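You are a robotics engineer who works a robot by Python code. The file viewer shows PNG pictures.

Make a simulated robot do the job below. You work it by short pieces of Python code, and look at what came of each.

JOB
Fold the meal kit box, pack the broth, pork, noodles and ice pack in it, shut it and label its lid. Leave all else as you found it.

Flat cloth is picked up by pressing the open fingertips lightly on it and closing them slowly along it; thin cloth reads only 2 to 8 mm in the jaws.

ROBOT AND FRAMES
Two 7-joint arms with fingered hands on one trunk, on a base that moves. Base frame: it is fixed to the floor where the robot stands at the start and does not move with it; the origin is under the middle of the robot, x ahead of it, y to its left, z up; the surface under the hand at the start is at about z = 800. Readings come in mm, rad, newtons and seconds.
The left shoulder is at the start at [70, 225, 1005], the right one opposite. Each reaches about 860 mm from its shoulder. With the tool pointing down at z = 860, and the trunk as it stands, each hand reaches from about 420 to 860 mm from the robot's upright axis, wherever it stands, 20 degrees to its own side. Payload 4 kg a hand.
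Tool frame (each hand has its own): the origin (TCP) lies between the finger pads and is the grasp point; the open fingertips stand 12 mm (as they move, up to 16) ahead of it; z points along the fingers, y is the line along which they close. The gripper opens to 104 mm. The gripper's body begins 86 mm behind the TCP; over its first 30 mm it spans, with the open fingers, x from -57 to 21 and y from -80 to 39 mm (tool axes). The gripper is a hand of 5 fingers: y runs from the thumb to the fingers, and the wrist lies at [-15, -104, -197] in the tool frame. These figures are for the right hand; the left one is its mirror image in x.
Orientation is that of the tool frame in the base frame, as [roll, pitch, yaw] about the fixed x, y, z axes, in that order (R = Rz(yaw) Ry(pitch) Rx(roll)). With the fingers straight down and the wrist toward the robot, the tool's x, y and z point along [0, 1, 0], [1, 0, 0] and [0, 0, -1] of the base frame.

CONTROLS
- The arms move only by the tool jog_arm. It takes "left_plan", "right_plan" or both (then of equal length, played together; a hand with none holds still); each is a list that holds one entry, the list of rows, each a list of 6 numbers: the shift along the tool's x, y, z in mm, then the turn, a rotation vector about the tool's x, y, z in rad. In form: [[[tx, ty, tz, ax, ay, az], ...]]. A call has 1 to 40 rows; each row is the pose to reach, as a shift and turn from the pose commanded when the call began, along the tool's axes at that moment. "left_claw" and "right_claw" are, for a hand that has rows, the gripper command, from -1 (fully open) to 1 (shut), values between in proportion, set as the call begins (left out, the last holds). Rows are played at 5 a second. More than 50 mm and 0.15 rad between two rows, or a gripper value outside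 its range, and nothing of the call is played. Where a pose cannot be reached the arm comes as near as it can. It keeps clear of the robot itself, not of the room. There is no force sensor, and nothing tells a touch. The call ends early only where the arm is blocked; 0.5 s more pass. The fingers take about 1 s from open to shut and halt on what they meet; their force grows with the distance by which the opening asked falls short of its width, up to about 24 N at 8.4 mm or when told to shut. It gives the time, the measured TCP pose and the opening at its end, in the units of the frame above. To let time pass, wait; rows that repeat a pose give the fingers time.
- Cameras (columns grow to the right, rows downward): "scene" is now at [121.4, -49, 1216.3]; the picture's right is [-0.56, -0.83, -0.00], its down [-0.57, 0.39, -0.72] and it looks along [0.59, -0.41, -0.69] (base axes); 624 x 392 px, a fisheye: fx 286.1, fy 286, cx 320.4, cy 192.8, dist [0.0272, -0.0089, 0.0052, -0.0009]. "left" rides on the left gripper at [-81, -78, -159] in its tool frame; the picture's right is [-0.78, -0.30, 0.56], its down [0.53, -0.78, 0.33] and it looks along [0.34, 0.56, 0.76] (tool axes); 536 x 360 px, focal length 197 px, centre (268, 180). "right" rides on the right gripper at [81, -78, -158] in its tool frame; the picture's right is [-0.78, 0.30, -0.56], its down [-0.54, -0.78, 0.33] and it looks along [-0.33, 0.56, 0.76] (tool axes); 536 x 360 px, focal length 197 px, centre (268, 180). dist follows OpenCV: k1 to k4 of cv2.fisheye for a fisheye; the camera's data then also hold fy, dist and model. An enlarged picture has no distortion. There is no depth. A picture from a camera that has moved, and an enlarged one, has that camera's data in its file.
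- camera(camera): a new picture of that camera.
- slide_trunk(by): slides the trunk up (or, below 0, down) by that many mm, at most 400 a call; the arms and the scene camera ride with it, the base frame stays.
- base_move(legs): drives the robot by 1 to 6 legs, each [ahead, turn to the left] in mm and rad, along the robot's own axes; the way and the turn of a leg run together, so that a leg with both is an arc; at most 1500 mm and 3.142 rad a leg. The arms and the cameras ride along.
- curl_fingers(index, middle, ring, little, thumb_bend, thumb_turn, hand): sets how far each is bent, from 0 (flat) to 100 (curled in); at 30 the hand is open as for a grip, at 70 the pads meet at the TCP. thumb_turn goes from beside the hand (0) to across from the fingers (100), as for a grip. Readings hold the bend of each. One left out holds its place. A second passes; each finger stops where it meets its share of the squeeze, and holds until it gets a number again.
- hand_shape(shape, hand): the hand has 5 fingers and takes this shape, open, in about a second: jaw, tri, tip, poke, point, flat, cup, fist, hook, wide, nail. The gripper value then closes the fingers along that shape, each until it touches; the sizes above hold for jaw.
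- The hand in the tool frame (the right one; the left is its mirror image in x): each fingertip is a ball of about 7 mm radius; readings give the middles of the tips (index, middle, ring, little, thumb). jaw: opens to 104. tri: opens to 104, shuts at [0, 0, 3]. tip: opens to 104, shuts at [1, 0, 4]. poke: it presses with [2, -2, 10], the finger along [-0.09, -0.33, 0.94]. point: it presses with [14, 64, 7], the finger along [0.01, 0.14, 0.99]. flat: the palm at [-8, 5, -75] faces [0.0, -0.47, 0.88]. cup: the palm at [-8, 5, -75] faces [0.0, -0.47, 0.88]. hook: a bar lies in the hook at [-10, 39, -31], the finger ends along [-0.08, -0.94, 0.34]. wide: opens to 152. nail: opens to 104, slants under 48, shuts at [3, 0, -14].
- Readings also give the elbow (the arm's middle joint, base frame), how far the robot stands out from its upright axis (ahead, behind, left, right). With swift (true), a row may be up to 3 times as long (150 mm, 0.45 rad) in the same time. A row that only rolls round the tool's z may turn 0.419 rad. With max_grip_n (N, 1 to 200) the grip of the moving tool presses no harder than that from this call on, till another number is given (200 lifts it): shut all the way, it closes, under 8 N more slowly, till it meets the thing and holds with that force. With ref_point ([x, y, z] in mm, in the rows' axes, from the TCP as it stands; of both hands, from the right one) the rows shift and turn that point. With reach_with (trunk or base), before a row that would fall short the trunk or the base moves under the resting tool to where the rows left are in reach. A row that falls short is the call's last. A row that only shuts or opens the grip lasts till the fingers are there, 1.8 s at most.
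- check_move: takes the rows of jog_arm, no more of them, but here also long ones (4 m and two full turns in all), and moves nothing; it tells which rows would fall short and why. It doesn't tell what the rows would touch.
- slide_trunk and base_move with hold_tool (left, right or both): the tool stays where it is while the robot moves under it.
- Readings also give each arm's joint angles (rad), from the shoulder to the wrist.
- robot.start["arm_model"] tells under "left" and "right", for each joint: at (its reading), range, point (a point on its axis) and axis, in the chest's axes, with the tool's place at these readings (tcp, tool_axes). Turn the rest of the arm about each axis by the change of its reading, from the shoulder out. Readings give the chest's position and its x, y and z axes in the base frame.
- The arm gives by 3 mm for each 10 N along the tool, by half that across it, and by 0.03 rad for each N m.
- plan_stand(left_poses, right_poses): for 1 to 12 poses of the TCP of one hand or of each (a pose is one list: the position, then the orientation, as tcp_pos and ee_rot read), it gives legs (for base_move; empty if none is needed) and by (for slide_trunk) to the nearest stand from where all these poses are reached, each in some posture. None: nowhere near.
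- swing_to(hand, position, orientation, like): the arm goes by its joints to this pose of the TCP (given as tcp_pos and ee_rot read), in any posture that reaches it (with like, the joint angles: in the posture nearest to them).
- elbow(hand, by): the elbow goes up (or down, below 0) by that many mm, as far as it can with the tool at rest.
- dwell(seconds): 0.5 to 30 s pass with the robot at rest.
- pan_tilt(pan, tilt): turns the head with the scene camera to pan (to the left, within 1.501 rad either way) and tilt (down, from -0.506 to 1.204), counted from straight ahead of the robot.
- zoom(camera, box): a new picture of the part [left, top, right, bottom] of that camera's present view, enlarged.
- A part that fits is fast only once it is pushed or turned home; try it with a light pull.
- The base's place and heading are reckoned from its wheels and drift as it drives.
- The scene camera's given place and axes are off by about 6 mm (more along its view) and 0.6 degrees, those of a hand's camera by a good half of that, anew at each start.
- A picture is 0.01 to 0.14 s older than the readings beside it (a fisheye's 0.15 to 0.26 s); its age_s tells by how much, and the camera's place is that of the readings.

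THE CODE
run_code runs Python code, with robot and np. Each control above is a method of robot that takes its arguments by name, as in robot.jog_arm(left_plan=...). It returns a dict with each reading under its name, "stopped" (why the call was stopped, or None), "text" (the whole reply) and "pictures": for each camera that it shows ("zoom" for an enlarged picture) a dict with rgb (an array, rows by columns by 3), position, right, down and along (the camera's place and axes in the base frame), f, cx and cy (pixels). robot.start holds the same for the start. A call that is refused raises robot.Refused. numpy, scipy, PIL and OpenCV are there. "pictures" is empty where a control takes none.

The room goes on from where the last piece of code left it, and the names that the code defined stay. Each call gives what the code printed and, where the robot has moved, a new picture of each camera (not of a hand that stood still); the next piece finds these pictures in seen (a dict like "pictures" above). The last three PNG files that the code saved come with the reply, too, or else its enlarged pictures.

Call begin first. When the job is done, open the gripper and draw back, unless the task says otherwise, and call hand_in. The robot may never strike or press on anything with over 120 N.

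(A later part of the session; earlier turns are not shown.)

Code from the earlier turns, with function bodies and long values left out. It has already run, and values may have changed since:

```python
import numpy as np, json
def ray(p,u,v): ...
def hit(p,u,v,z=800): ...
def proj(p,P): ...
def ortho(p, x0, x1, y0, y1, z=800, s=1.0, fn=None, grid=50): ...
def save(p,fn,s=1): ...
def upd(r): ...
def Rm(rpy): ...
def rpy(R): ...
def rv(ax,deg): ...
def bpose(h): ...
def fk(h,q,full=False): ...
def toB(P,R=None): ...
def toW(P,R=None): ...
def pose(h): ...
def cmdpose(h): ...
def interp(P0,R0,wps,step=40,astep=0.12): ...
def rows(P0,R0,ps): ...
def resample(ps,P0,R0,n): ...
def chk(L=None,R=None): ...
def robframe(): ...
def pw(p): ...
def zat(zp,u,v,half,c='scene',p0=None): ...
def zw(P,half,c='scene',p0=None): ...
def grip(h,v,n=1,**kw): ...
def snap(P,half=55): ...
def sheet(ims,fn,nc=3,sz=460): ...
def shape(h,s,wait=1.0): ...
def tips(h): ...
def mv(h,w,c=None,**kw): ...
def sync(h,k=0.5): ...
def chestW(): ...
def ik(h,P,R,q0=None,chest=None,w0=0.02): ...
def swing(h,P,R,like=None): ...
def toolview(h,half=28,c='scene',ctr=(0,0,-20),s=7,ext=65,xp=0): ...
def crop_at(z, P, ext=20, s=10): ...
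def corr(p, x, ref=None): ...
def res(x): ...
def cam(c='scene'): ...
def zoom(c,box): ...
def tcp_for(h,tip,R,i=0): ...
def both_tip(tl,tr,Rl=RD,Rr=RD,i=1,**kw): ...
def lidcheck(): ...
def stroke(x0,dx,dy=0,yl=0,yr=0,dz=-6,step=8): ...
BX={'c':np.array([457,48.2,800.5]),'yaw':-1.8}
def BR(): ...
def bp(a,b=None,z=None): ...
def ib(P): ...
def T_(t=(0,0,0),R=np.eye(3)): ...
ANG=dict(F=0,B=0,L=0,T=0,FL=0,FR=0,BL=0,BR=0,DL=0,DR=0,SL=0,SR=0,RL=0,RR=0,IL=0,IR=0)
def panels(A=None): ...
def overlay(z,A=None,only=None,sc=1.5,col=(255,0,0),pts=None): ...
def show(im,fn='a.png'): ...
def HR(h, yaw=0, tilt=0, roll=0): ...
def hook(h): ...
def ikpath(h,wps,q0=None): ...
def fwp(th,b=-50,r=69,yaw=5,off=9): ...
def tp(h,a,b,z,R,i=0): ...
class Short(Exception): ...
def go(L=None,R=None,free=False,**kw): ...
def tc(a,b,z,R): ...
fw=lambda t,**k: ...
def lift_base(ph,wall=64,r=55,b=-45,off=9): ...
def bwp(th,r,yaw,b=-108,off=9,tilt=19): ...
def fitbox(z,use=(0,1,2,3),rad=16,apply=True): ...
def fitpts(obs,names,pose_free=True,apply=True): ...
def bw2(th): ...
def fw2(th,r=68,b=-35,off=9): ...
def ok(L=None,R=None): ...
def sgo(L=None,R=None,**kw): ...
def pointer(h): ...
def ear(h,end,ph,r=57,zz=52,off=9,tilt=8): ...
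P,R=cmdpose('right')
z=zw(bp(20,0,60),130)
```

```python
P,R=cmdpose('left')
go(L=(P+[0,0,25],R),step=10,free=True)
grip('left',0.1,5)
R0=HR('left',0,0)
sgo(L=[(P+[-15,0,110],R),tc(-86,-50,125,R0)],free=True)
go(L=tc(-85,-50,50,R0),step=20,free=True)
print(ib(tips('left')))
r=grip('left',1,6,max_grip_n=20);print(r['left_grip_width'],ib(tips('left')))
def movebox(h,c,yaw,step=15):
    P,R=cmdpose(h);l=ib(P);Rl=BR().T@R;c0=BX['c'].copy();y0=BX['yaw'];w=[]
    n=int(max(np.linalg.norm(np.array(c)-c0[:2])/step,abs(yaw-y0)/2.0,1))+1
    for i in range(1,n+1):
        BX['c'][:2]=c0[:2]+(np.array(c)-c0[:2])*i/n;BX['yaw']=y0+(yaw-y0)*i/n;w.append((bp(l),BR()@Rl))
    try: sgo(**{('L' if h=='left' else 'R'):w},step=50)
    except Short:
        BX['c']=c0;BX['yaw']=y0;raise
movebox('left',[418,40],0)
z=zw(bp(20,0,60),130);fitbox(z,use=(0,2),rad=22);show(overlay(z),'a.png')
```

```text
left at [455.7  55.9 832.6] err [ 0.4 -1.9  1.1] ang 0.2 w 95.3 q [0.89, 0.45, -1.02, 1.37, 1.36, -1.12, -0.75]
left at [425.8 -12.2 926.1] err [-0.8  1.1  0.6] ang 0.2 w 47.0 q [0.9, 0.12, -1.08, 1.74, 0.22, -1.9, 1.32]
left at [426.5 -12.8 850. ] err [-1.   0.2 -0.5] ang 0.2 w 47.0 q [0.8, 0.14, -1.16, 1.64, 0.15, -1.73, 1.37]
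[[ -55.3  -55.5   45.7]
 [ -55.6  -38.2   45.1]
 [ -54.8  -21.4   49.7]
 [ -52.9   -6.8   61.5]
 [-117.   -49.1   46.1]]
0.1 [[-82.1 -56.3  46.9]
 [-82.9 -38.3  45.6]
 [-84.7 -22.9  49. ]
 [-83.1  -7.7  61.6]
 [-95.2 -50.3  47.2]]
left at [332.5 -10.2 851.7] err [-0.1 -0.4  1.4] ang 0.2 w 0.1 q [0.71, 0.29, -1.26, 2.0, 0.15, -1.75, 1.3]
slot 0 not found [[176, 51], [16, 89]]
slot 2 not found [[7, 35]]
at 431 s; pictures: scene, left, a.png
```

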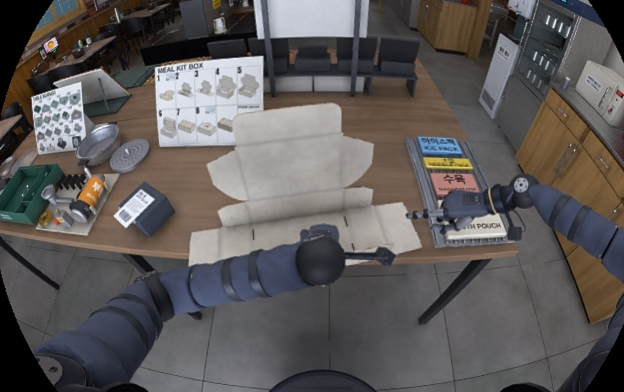

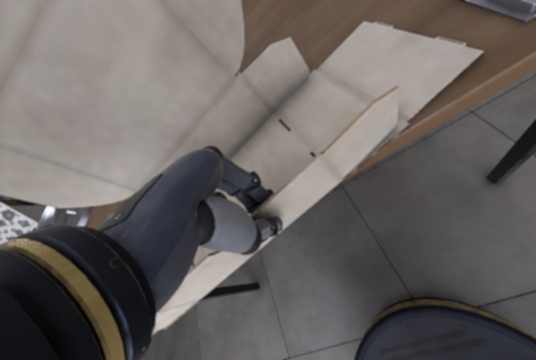

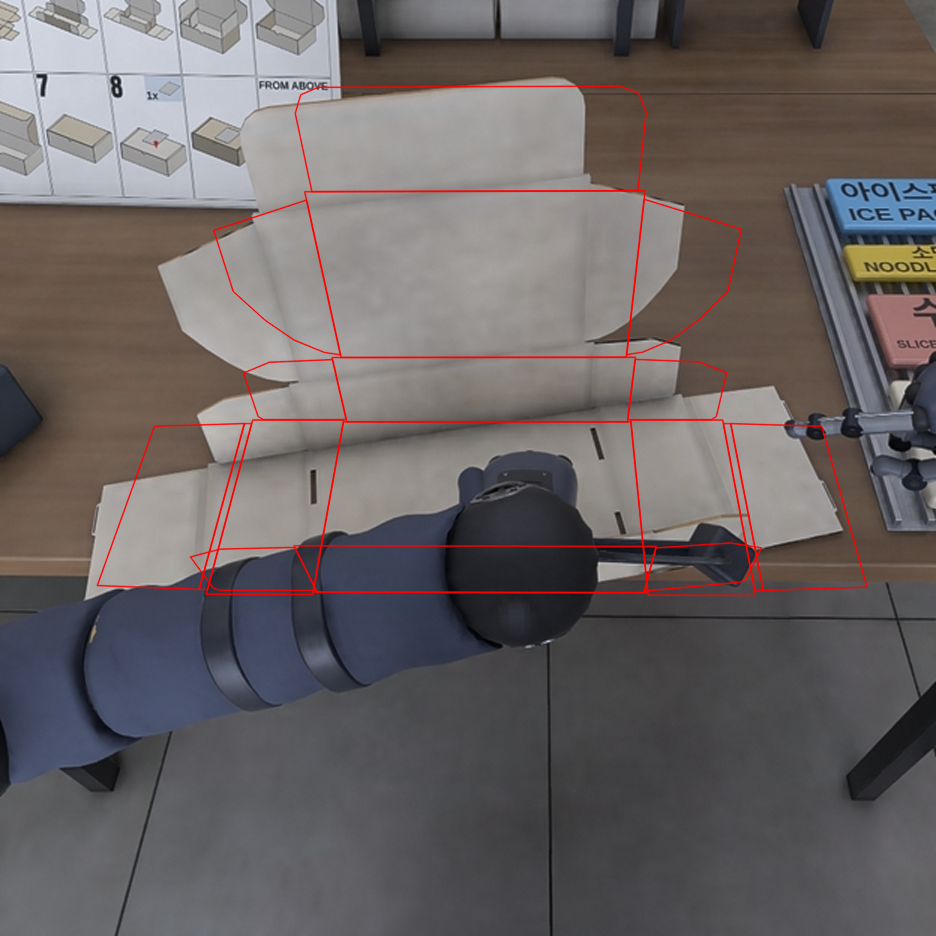

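```python
P,R=cmdpose('left')
sgo(L=(P+[4,0,0],rv([0,0,1],-10)@R),astep=0.03)
z=zw(bp(20,0,60),130);fitbox(z,use=(0,2),rad=22);show(overlay(z),'a.png')
```

```text
left at [336.6 -10.4 850.5] err [ 0.  -0.6  0.2] ang 0.3 w 0.1 q [0.73, 0.35, -1.26, 2.02, 0.22, -1.61, 1.16]
box [419.8  43.3   2.8] res [ 0.  -0.2 -0.   0.2]
at 433 s; pictures: scene, left, a.png
```

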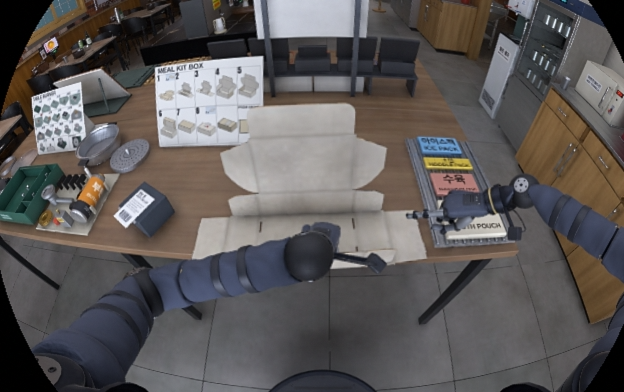

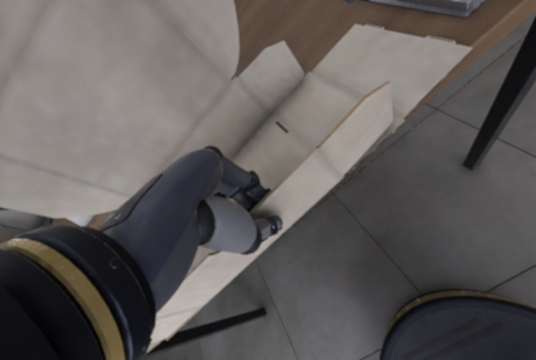

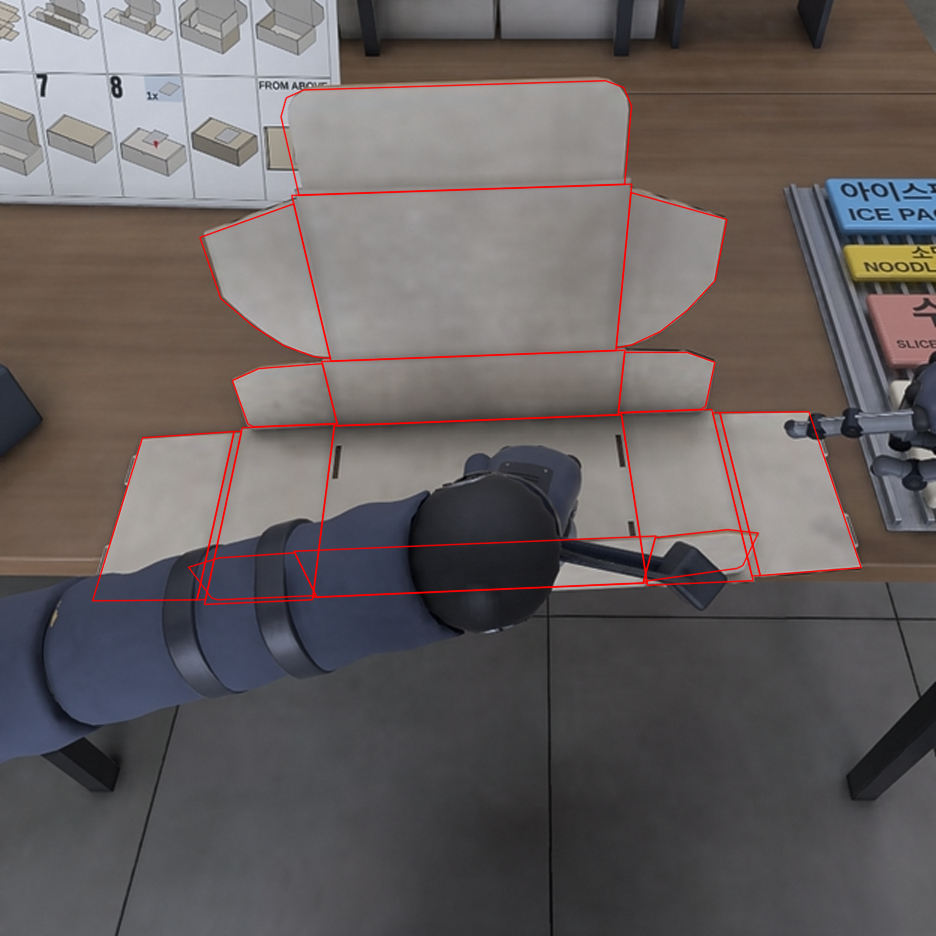

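```python
P,R=cmdpose('left')
go(L=(P,rv([0,0,1],-4)@R),astep=0.03)
grip('left',0.1,5,max_grip_n=200)
P,R=cmdpose('left');go(L=(P+[0,0,65],R),free=True,step=20)
z=zw(bp(20,0,60),130);fitbox(z,use=(0,2),rad=22)
RL8=HR('left',-12,0)
sgo(L=tc(5,-62,115,RL8),free=True);r=grip('left',1,6);print(r['left_fingertips'])
go(L=tc(5,-62,26,RL8),free=True);go(L=tc(5,-62,4,RL8),step=6)
R=HR('right',45,8)
sgo(R=[tp('right',-115,-235,100,R),tp('right',-112,-200,60,R),ear('right','F',0,off=22)],free=True,step=25)
sgo(R=[ear('right','F',ph) for ph in range(0,61,6)],step=14)
z=zw(bp(20,-40,40),100);ANG.update(FR=58);fitbox(z,use=(0,2));show(overlay(z),'a.png')
```

```text
left at [337.1 -10.1 850.4] err [ 0.4 -0.3  0.1] ang 0.2 w 0.1 q [0.74, 0.37, -1.26, 2.03, 0.26, -1.56, 1.11]
left at [337.  -10.3 915.6] err [ 0.4 -0.5  0.3] ang 0.2 w 46.3 q [0.84, 0.34, -1.18, 2.12, 0.38, -1.73, 1.1]
slot 0 not found [[11, 6], [1, 7], [2, 8], [6, 30], [12, 85], [1, 1]]
left at [427.2 -19.5 916.4] err [-0.6 -1.1  0.9] ang 0.4 w 46.3 q [0.93, 0.26, -1.12, 1.8, 0.42, -1.61, 1.02]
[[-5.6, 5.4, 4.7], [11.7, 1.4, 2.6], [27.5, 4.5, 0.8], [42.9, 4.8, -12.0], [1.8, 0.0, 0.8]]
left at [427.7 -17.8 827.9] err [-0.1  0.6  1.4] ang 0.3 w 0.0 q [0.81, 0.27, -1.21, 1.68, 0.3, -1.4, 1.05]
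left at [430.9 -16.7 813.4] err [3.1 1.6 8.9] ang 0.7 w 0.0 q [0.79, 0.27, -1.22, 1.64, 0.26, -1.35, 1.06]
right at [ 272.4 -218.1  817.1] err [0.4 1.8 1.3] ang 0.4 w 51.0 q [0.82, 1.35, -1.56, 2.19, 0.66, -0.35, 0.4]
right at [ 370.2 -209.6  816.6] err [0.9 0.4 0.8] ang 0.4 w 56.2 q [1.15, 1.09, -1.7, 1.74, 2.02, -0.51, -1.03]
slot 0 not found [[49, 130], [22, 68], [2, 3], [28, 65], [11, 20]]
slot 2 not found [[19, 42], [128, 59], [128, 50]]
at 451 s; pictures: scene, right, left, a.png
```

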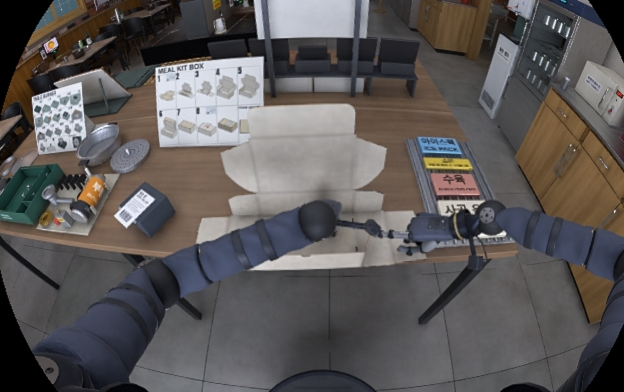

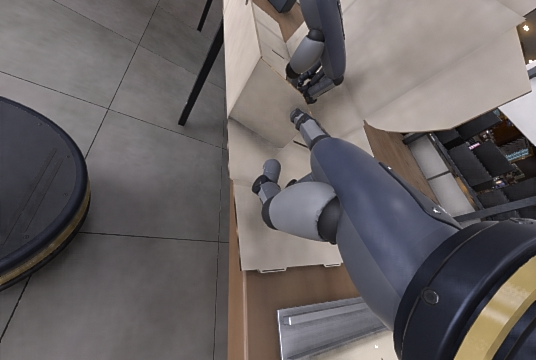

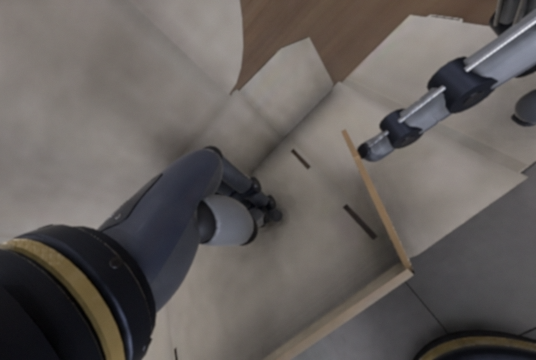

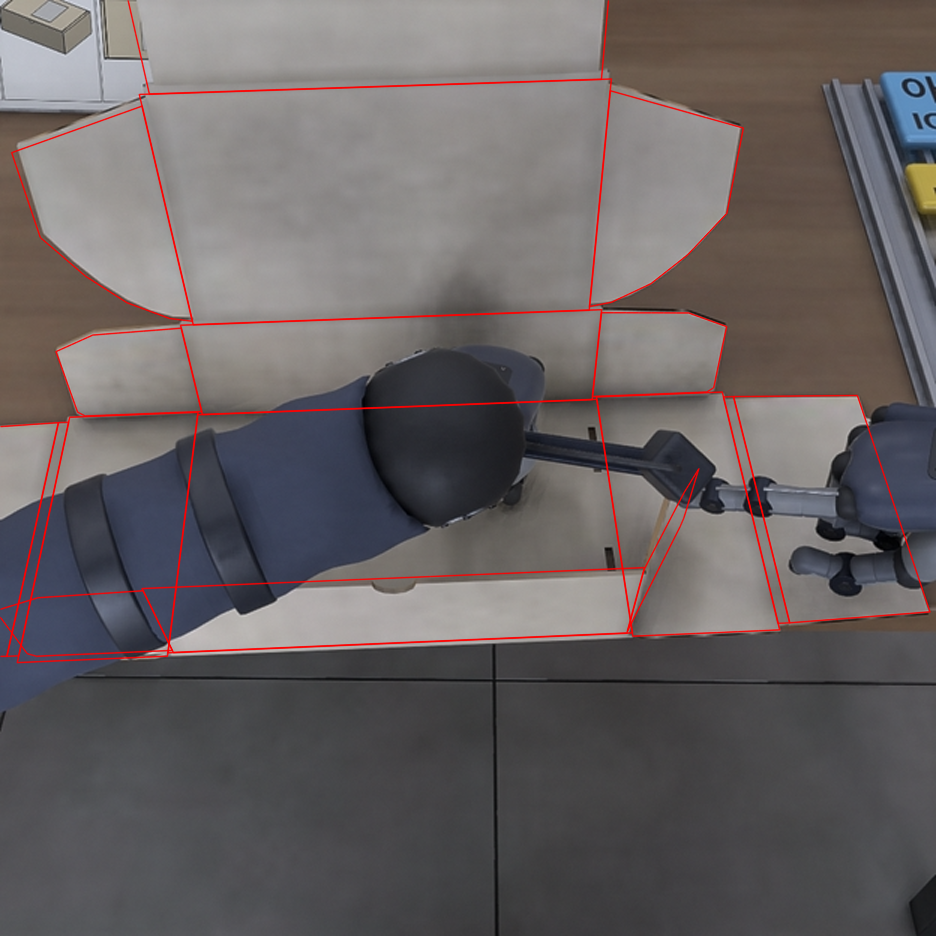

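```python
BX['yaw']=2.3
sgo(R=[ear('right','F',ph) for ph in range(66,123,4)],step=14)
pl=cam('left');show(overlay(pl,dict(FR=120),sc=2),'a.png')
go(R=[ear('right','F',ph) for ph in range(116,55,-10)],step=14)
pl=cam('left');ANG.update(FR=85);show(overlay(pl,sc=2),'b.png')
```

```text
right at [ 409.4 -156.2  806.1] err [ 0.8  0.3 -0.1] ang 0.4 w 56.0 q [1.14, 0.8, -1.6, 1.4, 2.17, -0.85, -1.39]
right at [ 363.6 -216.   808.7] err [-0.2  0.8  0.9] ang 0.3 w 51.0 q [1.15, 1.12, -1.74, 1.76, 2.0, -0.45, -1.0]
at 457 s; pictures: scene, right, a.png, b.png
```

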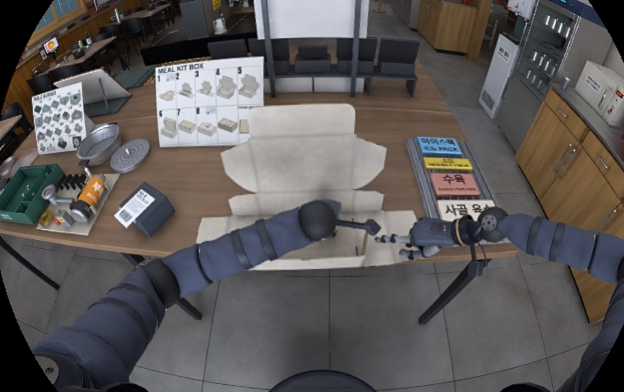

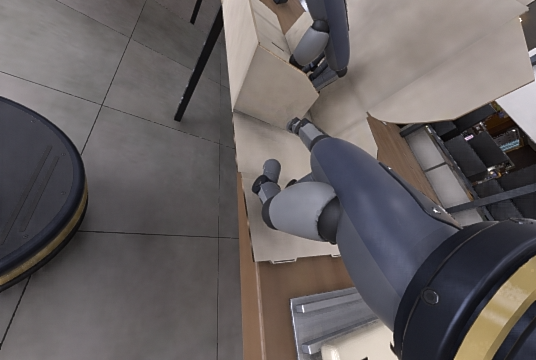

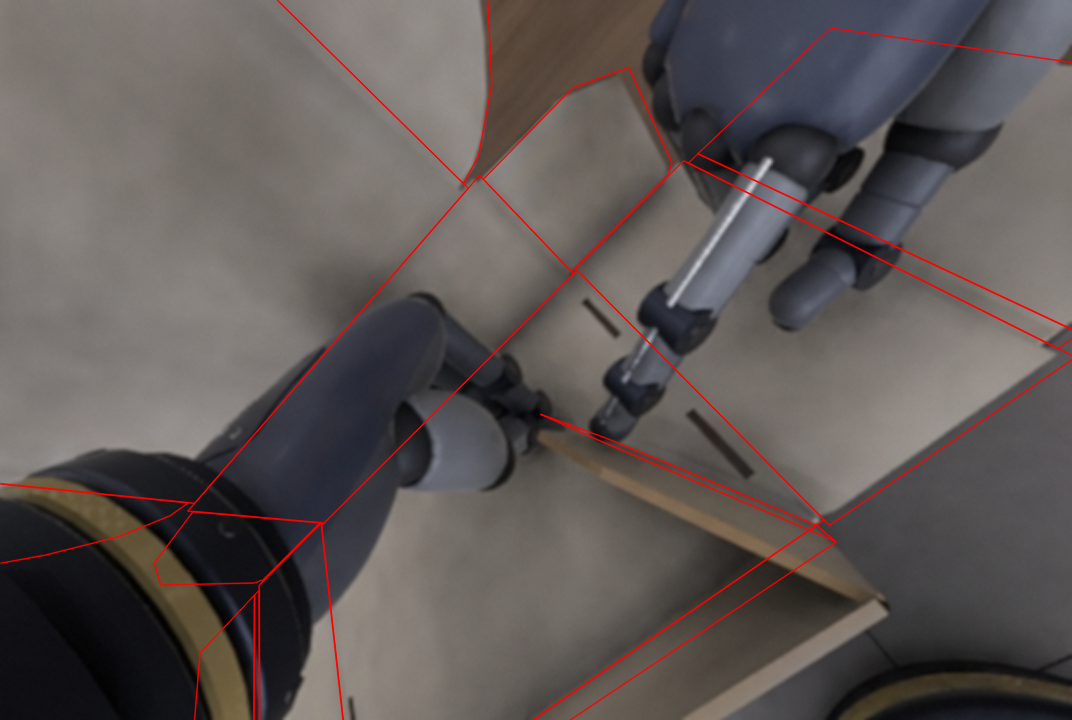

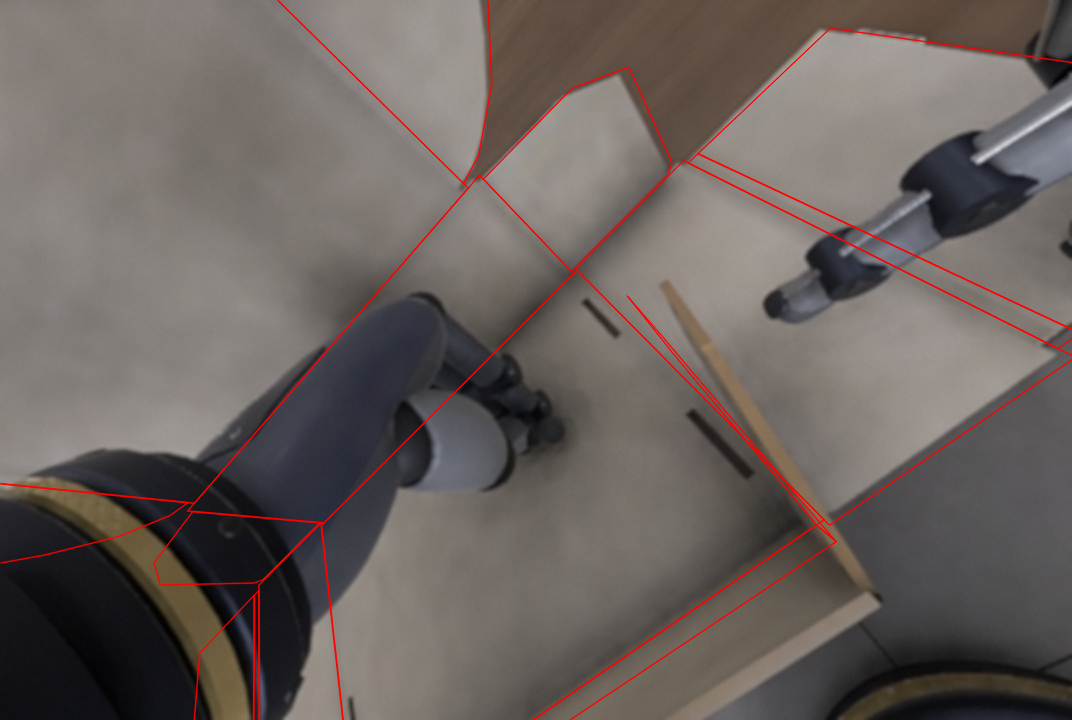

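```python
fitpts([(pl,2,'base',(44,-122.5),(601,318)),(pl,2,'base',(-44,-122.5),(720,444)),(pl,2,'F',(-81.5,-125.5),(876,597)),(pl,2,'FR',(-76,-53),(708,346)),(pl,2,'FR',(-63,-78),(667,283)),(pl,2,'IR',(77,-80),(824,30))],['F','FR'],apply=False)
def ear(h,end,ph,r=57,zz=52,off=9,tilt=8):
    s=1 if h=='left' else -1;e=-1 if end=='F' else 1;f=np.radians(ph)
    u=np.array([-e*np.sin(f),s*np.cos(f),0]);n=np.array([e*np.cos(f),s*np.sin(f),0])
    yaw=np.interp(ph,[0,120],[45,88]) if end=='F' else np.interp(ph,[0,20,60,120],[88,88,84,75])
    return tp(h,*(np.array([e*82,s*125.5,zz])+r*u+off*n),HR(h,-s*yaw,tilt),0)
w=[tp('right',-20,-225,60,HR('right',70,8)),tp('right',100,-222,52,HR('right',70,8)),tp('right',102,-200,52,HR('right',80,8)),ear('right','B',0,off=16)]
ikpath('right',w);print(ok(R=w+[ear('right','B',ph) for ph in range(0,123,6)]))
```

```text
pose [419.4  45.5   2.5] {'F': 79.5, 'FR': 76.2} res [ 0.1 -0.6  0.5  0.5  0.3  1.  -0.6 -1.7 -1.1 -1.4  0.4  1.3]
[391.0, -273.0, 823.0] [1.12, 1.12, -1.6, 1.55, 2.23, -0.72, -1.33] e 0.0 0.0 elb [108.0, -512.0, 1137.0] wr [365.0, -402.0, 1003.0]
[511.0, -265.0, 815.0] [1.16, 0.75, -1.52, 0.94, 2.32, -0.96, -1.48] e 0.0 0.0 elb [198.0, -433.0, 1108.0] wr [485.0, -394.0, 995.0]
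[528.0, -245.0, 815.0] [1.19, 0.56, -1.51, 0.64, 2.33, -1.18, -1.67] e 0.0 0.0 elb [233.0, -382.0, 1101.0] wr [525.0, -376.0, 995.0]
[536.0, -227.0, 815.0] [1.21, 0.34, -1.51, 0.27, 2.34, -1.39, -1.87] e 0.1 0.0 elb [261.0, -315.0, 1099.0] wr [551.0, -357.0, 996.0]
True
at 457 s; pictures: scene
```

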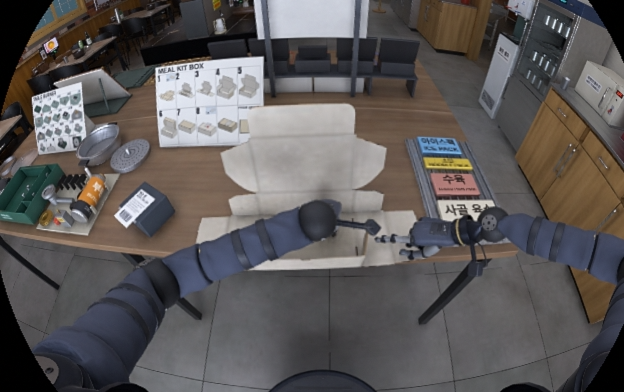

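```python
ANG.update(F=80,FR=77);BX['c'][:2]=[419.6,44.3];BX['yaw']=2.4
w=[tp('right',-20,-225,60,HR('right',70,8)),tp('right',100,-222,52,HR('right',70,8)),tp('right',102,-200,52,HR('right',80,8)),ear('right','B',0,off=16)]
sgo(R=w,free=True,step=25)
sgo(R=[ear('right','B',ph) for ph in range(0,61,6)],step=14)
pl=cam('left');show(overlay(pl,dict(BR=60),sc=2),'a.png')
```

```text
right at [ 534.3 -224.8  813.6] err [-2.   0.6 -1.1] ang 0.5 w 51.0 q [1.2, 0.36, -1.47, 0.32, 2.31, -1.38, -1.85]
right at [ 472.1 -211.2  817.5] err [ 3.9 -3.4  2.8] ang 2.5 w 53.0 q [1.16, 0.75, -1.54, 1.1, 2.28, -0.99, -1.5]
at 462 s; pictures: scene, right, a.png
```

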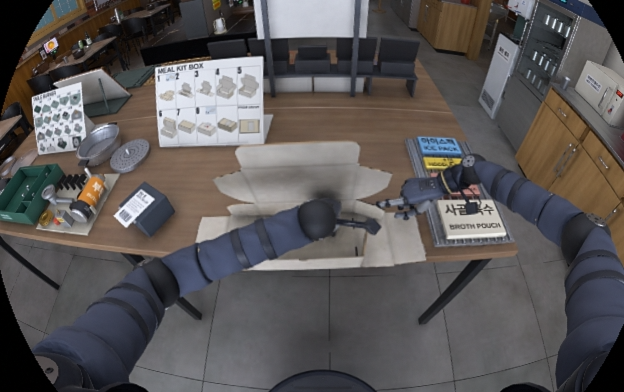

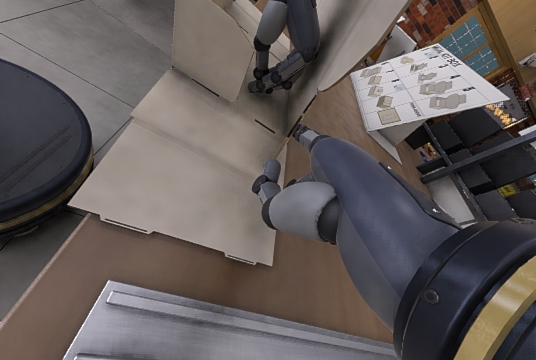

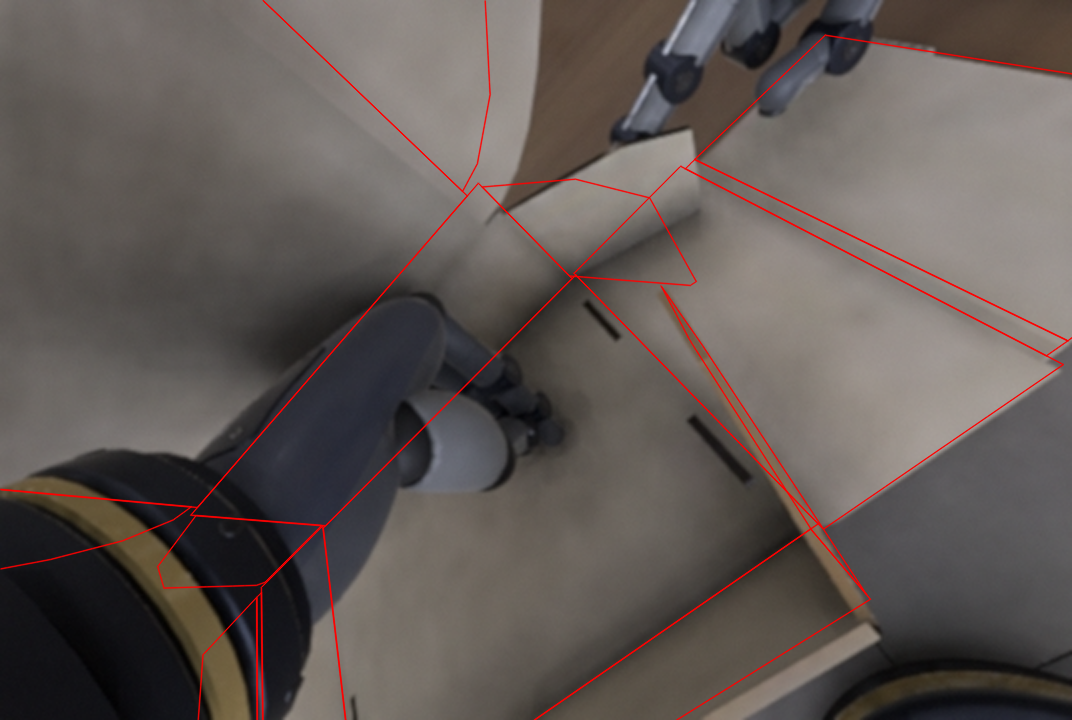

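```python
go(R=[ear('right','B',ph) for ph in range(50,-1,-10)]+[ear('right','B',0,off=14)],step=14)
pl=cam('left');show(overlay(pl,dict(BR=0),sc=2),'a.png')
z=zw(bp(0,-20,60),100);show(overlay(z),'b.png')
pr=cam('right');show(overlay(pr,dict(BR=0),sc=2),'c.png')
```

```text
right at [ 526.8 -226.3  814.4] err [1.1 0.4 0.2] ang 0.4 w 51.8 q [1.19, 0.45, -1.47, 0.49, 2.29, -1.32, -1.78]
at 464 s; pictures: scene, right, a.png, b.png, c.png
```

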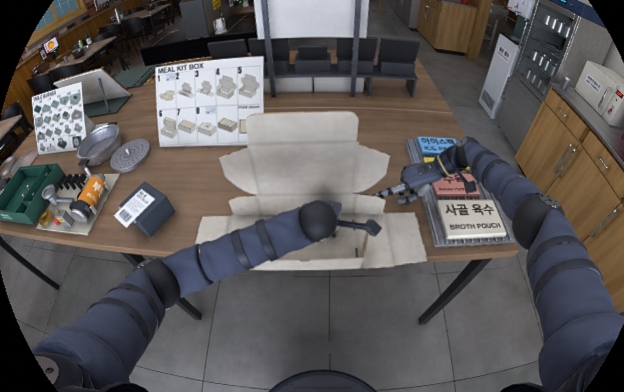

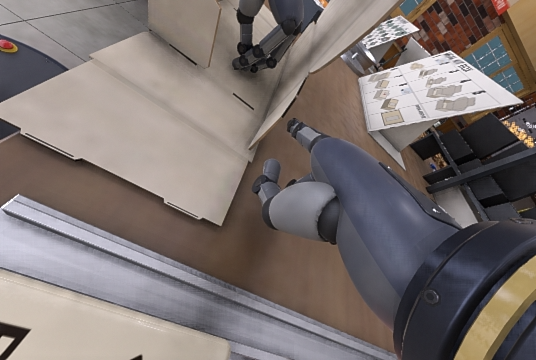

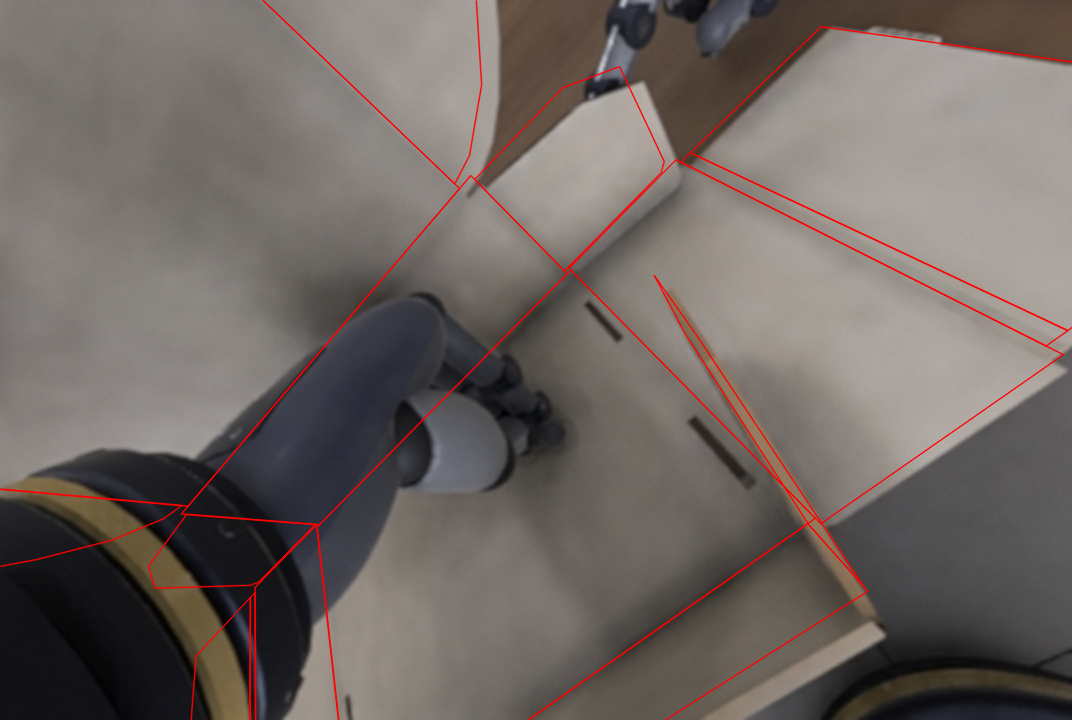

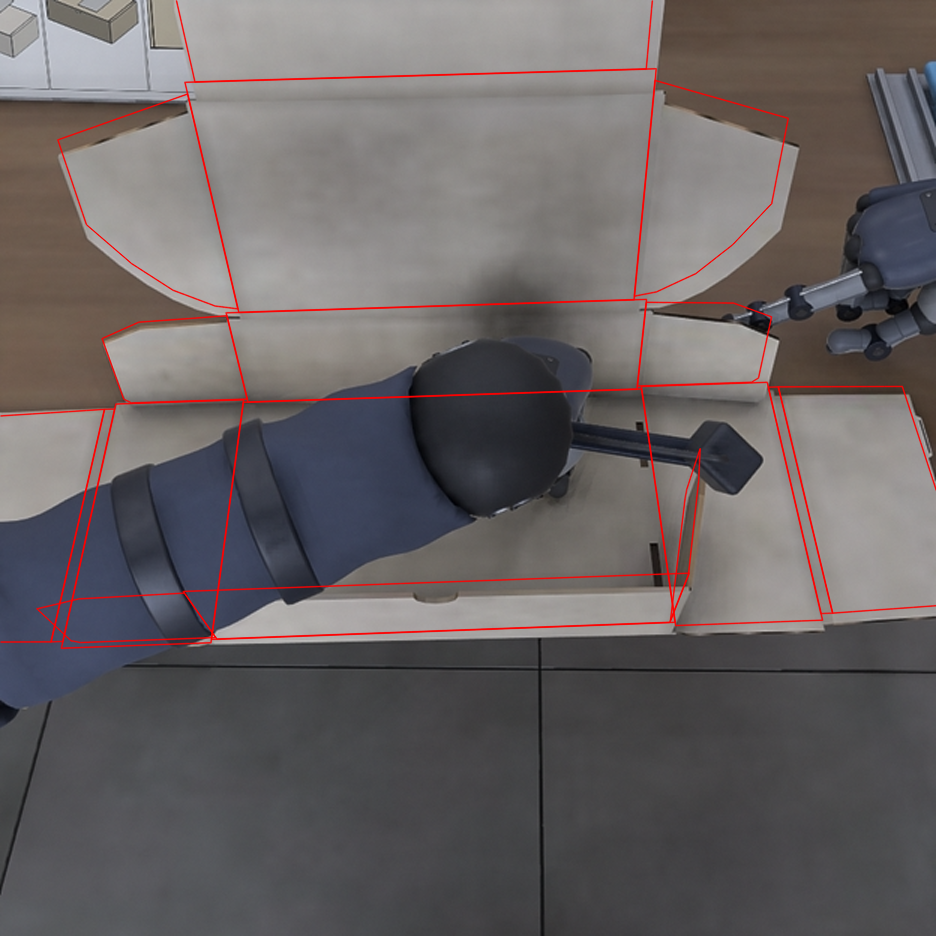

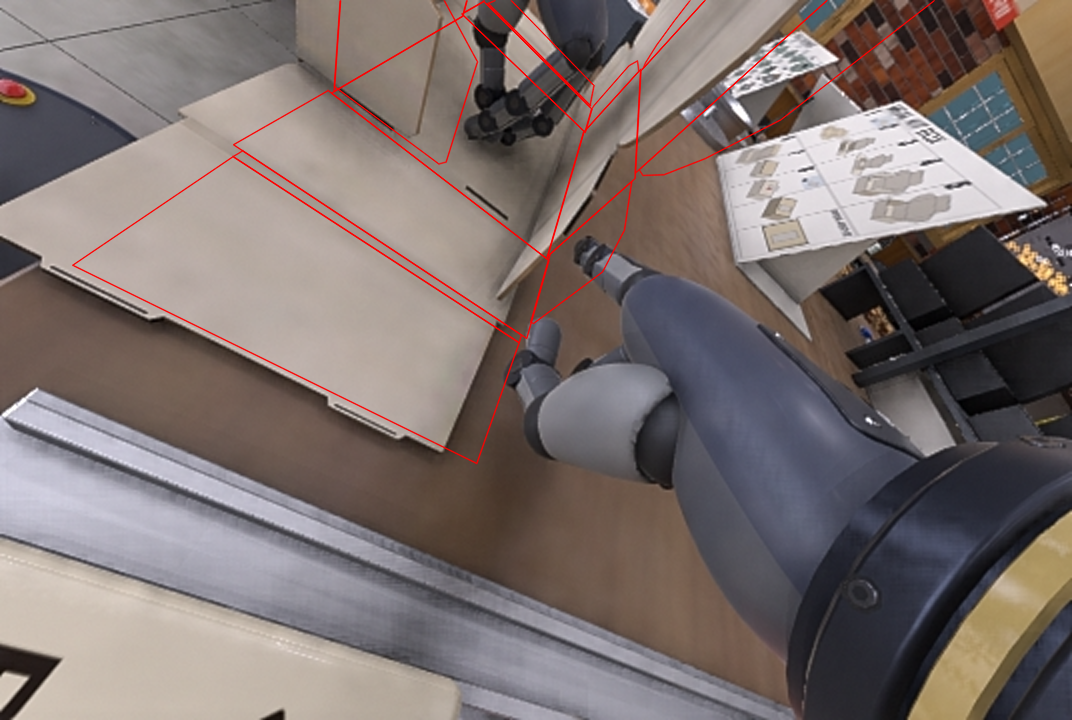

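```python
ANG.update(B=90,BR=8)
fitpts([(z,1.5,'base',(-44,-122.5),(657,566)),(z,1.5,'IR',(77,-80),(909,394)),(z,1.5,'SR',(-84,-82),(822,630)),(z,1.5,'L',(163,118),(187,101)),(z,1.5,'L',(163,-118),(664,90)),
 (z,1.5,'BL',(63,78),(105,342)),(z,1.5,'F',(-81.5,0),(436,593)),(z,1.5,'BR',(63,-78),(779,339))],['B','L','F','BR'])
P,R=cmdpose('left');go(L=(P+[0,0,20],R),step=8)
RL9=HR('left',-5,0)
go(L=tc(34,-50,24,RL9),free=True,step=15);go(L=tc(34,-50,3,RL9),step=6)
def ear(h,end,ph,off=9,r=None):
    s=1 if h=='left' else -1;e=-1 if end=='F' else 1;f=np.radians(ph)
    r=r or np.interp(ph,[0,60],[64,58]);zz=np.interp(ph,[0,70],[28,48]);tilt=np.interp(ph,[0,70],[-8,8])
    u=np.array([-e*np.sin(f),s*np.cos(f),0]);n=np.array([e*np.cos(f),s*np.sin(f),0])
    yaw=np.interp(ph,[0,120],[45,88]) if end=='F' else np.interp(ph,[0,20,60,120],[84,84,82,75])
    return tp(h,*(np.array([e*82,s*125.5,zz])+r*u+off*n),HR(h,-s*yaw,tilt),0)
sgo(R=[ear('right','B',0,off=12)],free=True,step=15)
sgo(R=[ear('right','B',ph) for ph in range(4,46,5)],step=14)
print(ib(tips('right')[0]))
pl=cam('left');show(overlay(pl,dict(BR=44),sc=2),'a.png')
```

```text
pose [418.1  43.2   1.4] {'B': 91.5, 'L': -2.0, 'F': 77.0, 'BR': 5.5} res [-0.1  0.7 -0.5  0.2  0.7 -0.9 -0.9 -0.8  0.8  0.5 -0.1 -0.  -0.4 -0.   0.5 -0. ]
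left at [428.4 -16.  823. ] err [ 0.6  2.4 -1.5] ang 0.1 w 0.0 q [0.8, 0.27, -1.2, 1.67, 0.29, -1.39, 1.05]
left at [453.7  -5.6 824.8] err [0.3 0.4 0.3] ang 0.4 w 0.0 q [0.82, 0.25, -1.17, 1.6, 0.28, -1.4, 1.08]
left at [456.5  -4.8 812.2] err [3.2 1.1 8.7] ang 0.8 w 0.0 q [0.8, 0.25, -1.19, 1.57, 0.25, -1.35, 1.09]
right at [ 522.4 -245.   818.9] err [ 1.3 -1.5  1.8] ang 0.3 w 50.3 q [1.31, 0.56, -1.7, 0.83, 2.12, -1.1, -1.43]
right at [ 474.3 -225.9  811.8] err [ 2.1  0.4 -0.8] ang 0.2 w 50.3 q [1.21, 0.75, -1.61, 1.12, 2.18, -0.97, -1.42]
[  45.1 -173.9   39.8]
at 473 s; pictures: scene, right, left, a.png
```

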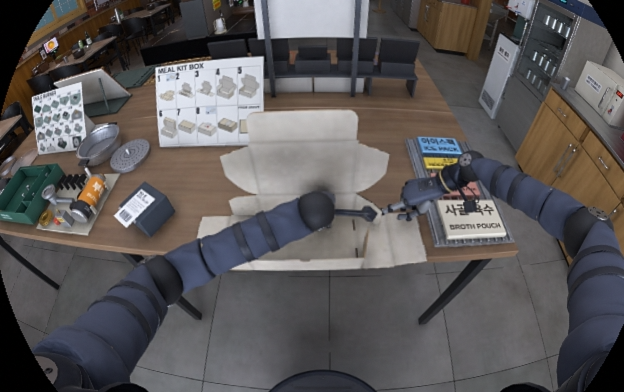

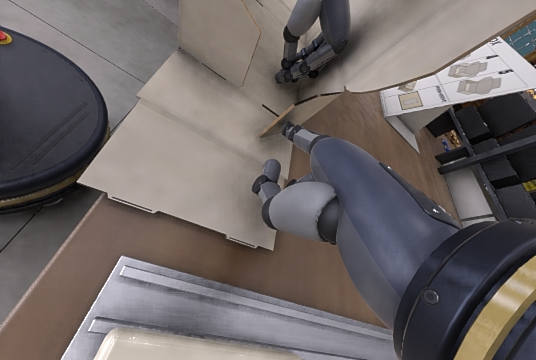

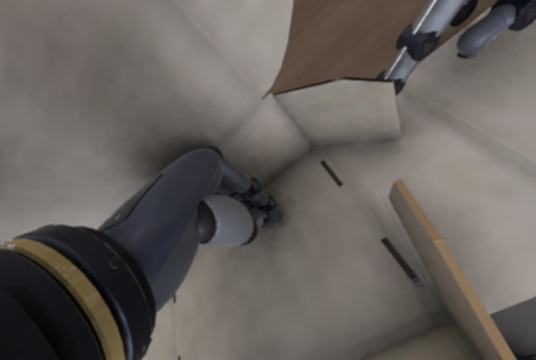

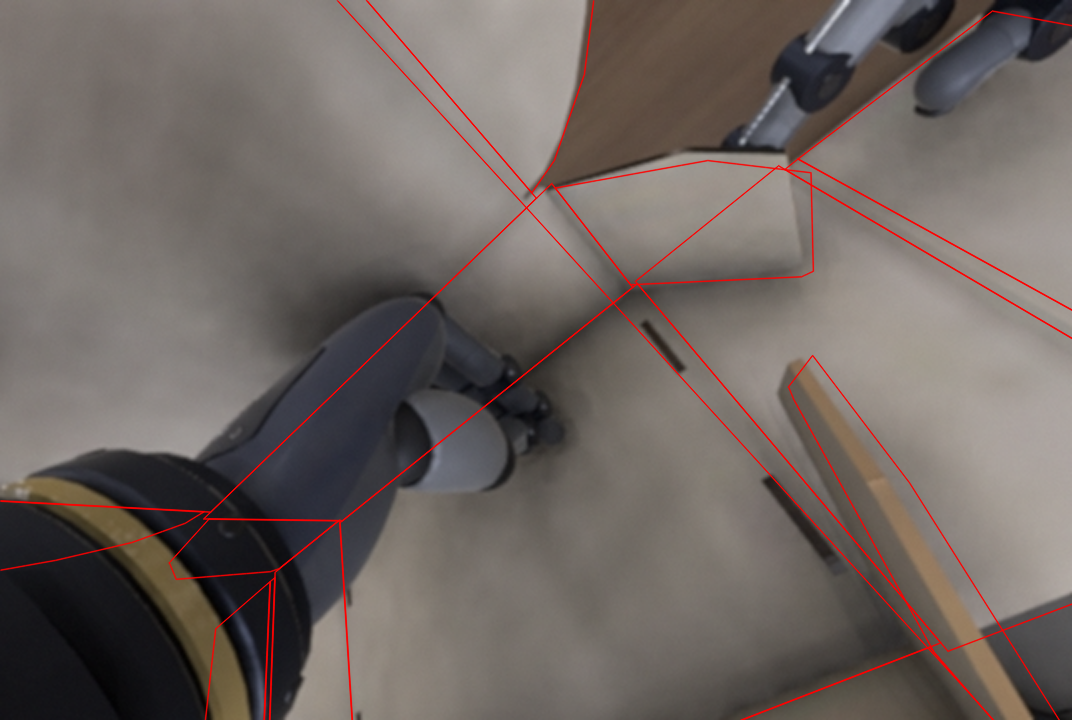

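```python
sgo(R=[ear('right','B',ph) for ph in range(50,127,4)],step=14)
pl=cam('left');show(overlay(pl,dict(BR=124),sc=2,only=['base','BR','FR']),'a.png')
go(R=[ear('right','B',ph) for ph in range(120,59,-10)],step=14)
pl=cam('left');ANG.update(BR=82);show(overlay(pl,sc=2,only=['base','BR','FR']),'b.png')
```

```text
right at [ 444.8 -148.3  810.4] err [ 0.3 -0.5 -0.1] ang 0.3 w 55.5 q [1.21, 0.78, -1.7, 1.41, 2.16, -0.64, -1.17]
right at [ 457.6 -214.7  805.1] err [ 1.4  1.2 -0.4] ang 0.2 w 50.6 q [1.18, 0.79, -1.61, 1.19, 2.24, -0.91, -1.46]
at 483 s; pictures: scene, right, a.png, b.png
```

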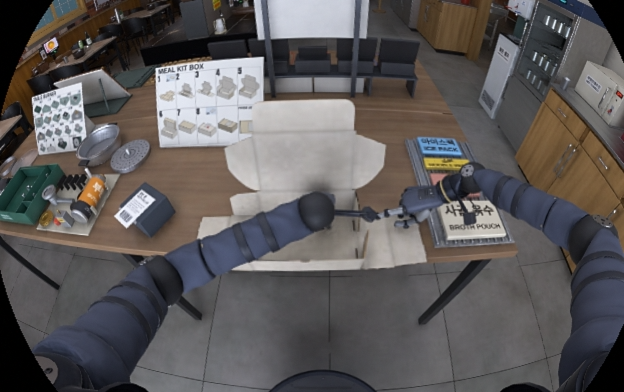

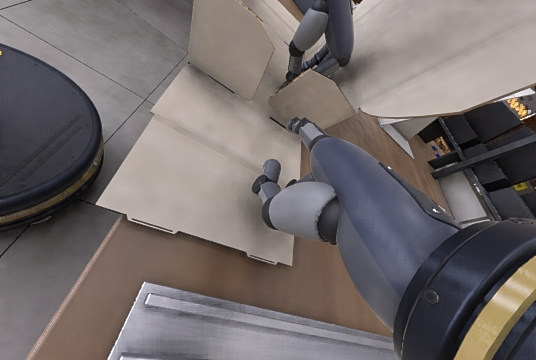

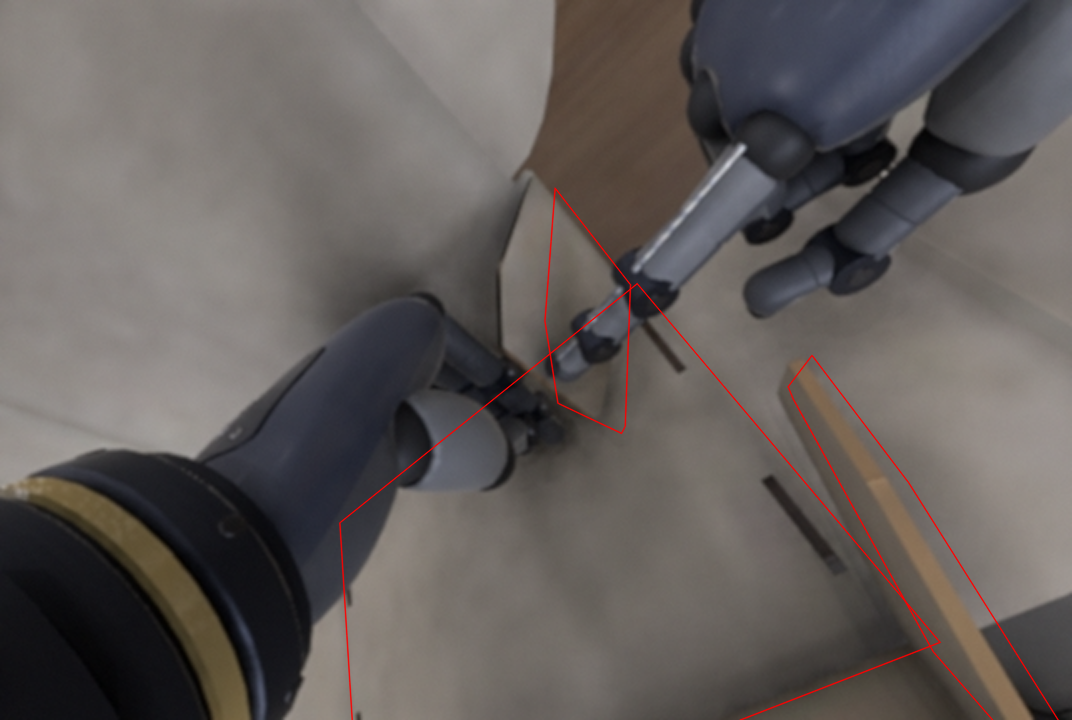

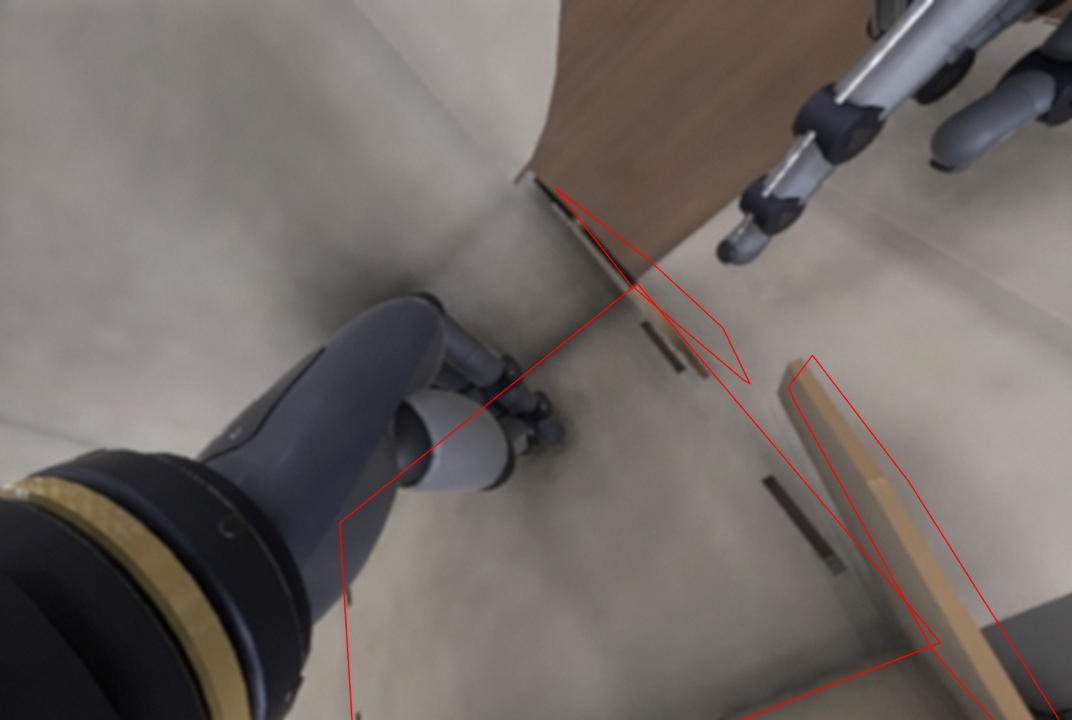

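```python
ANG.update(B=85,BR=87,L=0)
sgo(R=[tp('right',0,-240,80,HR('right',70,8)),tp('right',-110,-260,100,HR('right',40,10))],free=True)
P,R=cmdpose('left');go(L=(P+[0,0,22],R),step=8)
RL7=HR('left',-80,0)
sgo(L=[tc(5,-10,30,HR('left',-20,0)),tc(-15,35,26,RL7)],free=True)
go(L=tc(-15,35,3,RL7),step=6)
z=zw(bp(0,-100,20),80);fitbox(z,use=(2,3));show(overlay(z),'a.png')
ortho(z,290,530,-320,40,z=800,s=3,fn='b.png',grid=25)
```

```text
right at [ 255.1 -288.2  857.7] err [ 0.7  0.3 -1.8] ang 0.4 w 50.6 q [1.04, 1.65, -1.75, 2.26, 1.02, -0.2, 0.1]
left at [453.3  -6.2 824.5] err [-0.1 -0.2 -1. ] ang 0.2 w 0.0 q [0.83, 0.25, -1.17, 1.6, 0.28, -1.41, 1.08]
left at [403.5  78.8 824.1] err [ 1.2  1.  -2.4] ang 0.2 w 0.0 q [0.96, 0.67, -1.27, 1.62, 1.45, -0.93, -0.6]
left at [403.   74.9 812.8] err [ 0.7 -2.9  9.3] ang 0.7 w 0.0 q [0.94, 0.65, -1.28, 1.6, 1.43, -0.91, -0.61]
slot 3 not found [[21, 111]]
at 491 s; pictures: scene, right, left, a.png, b.png
```

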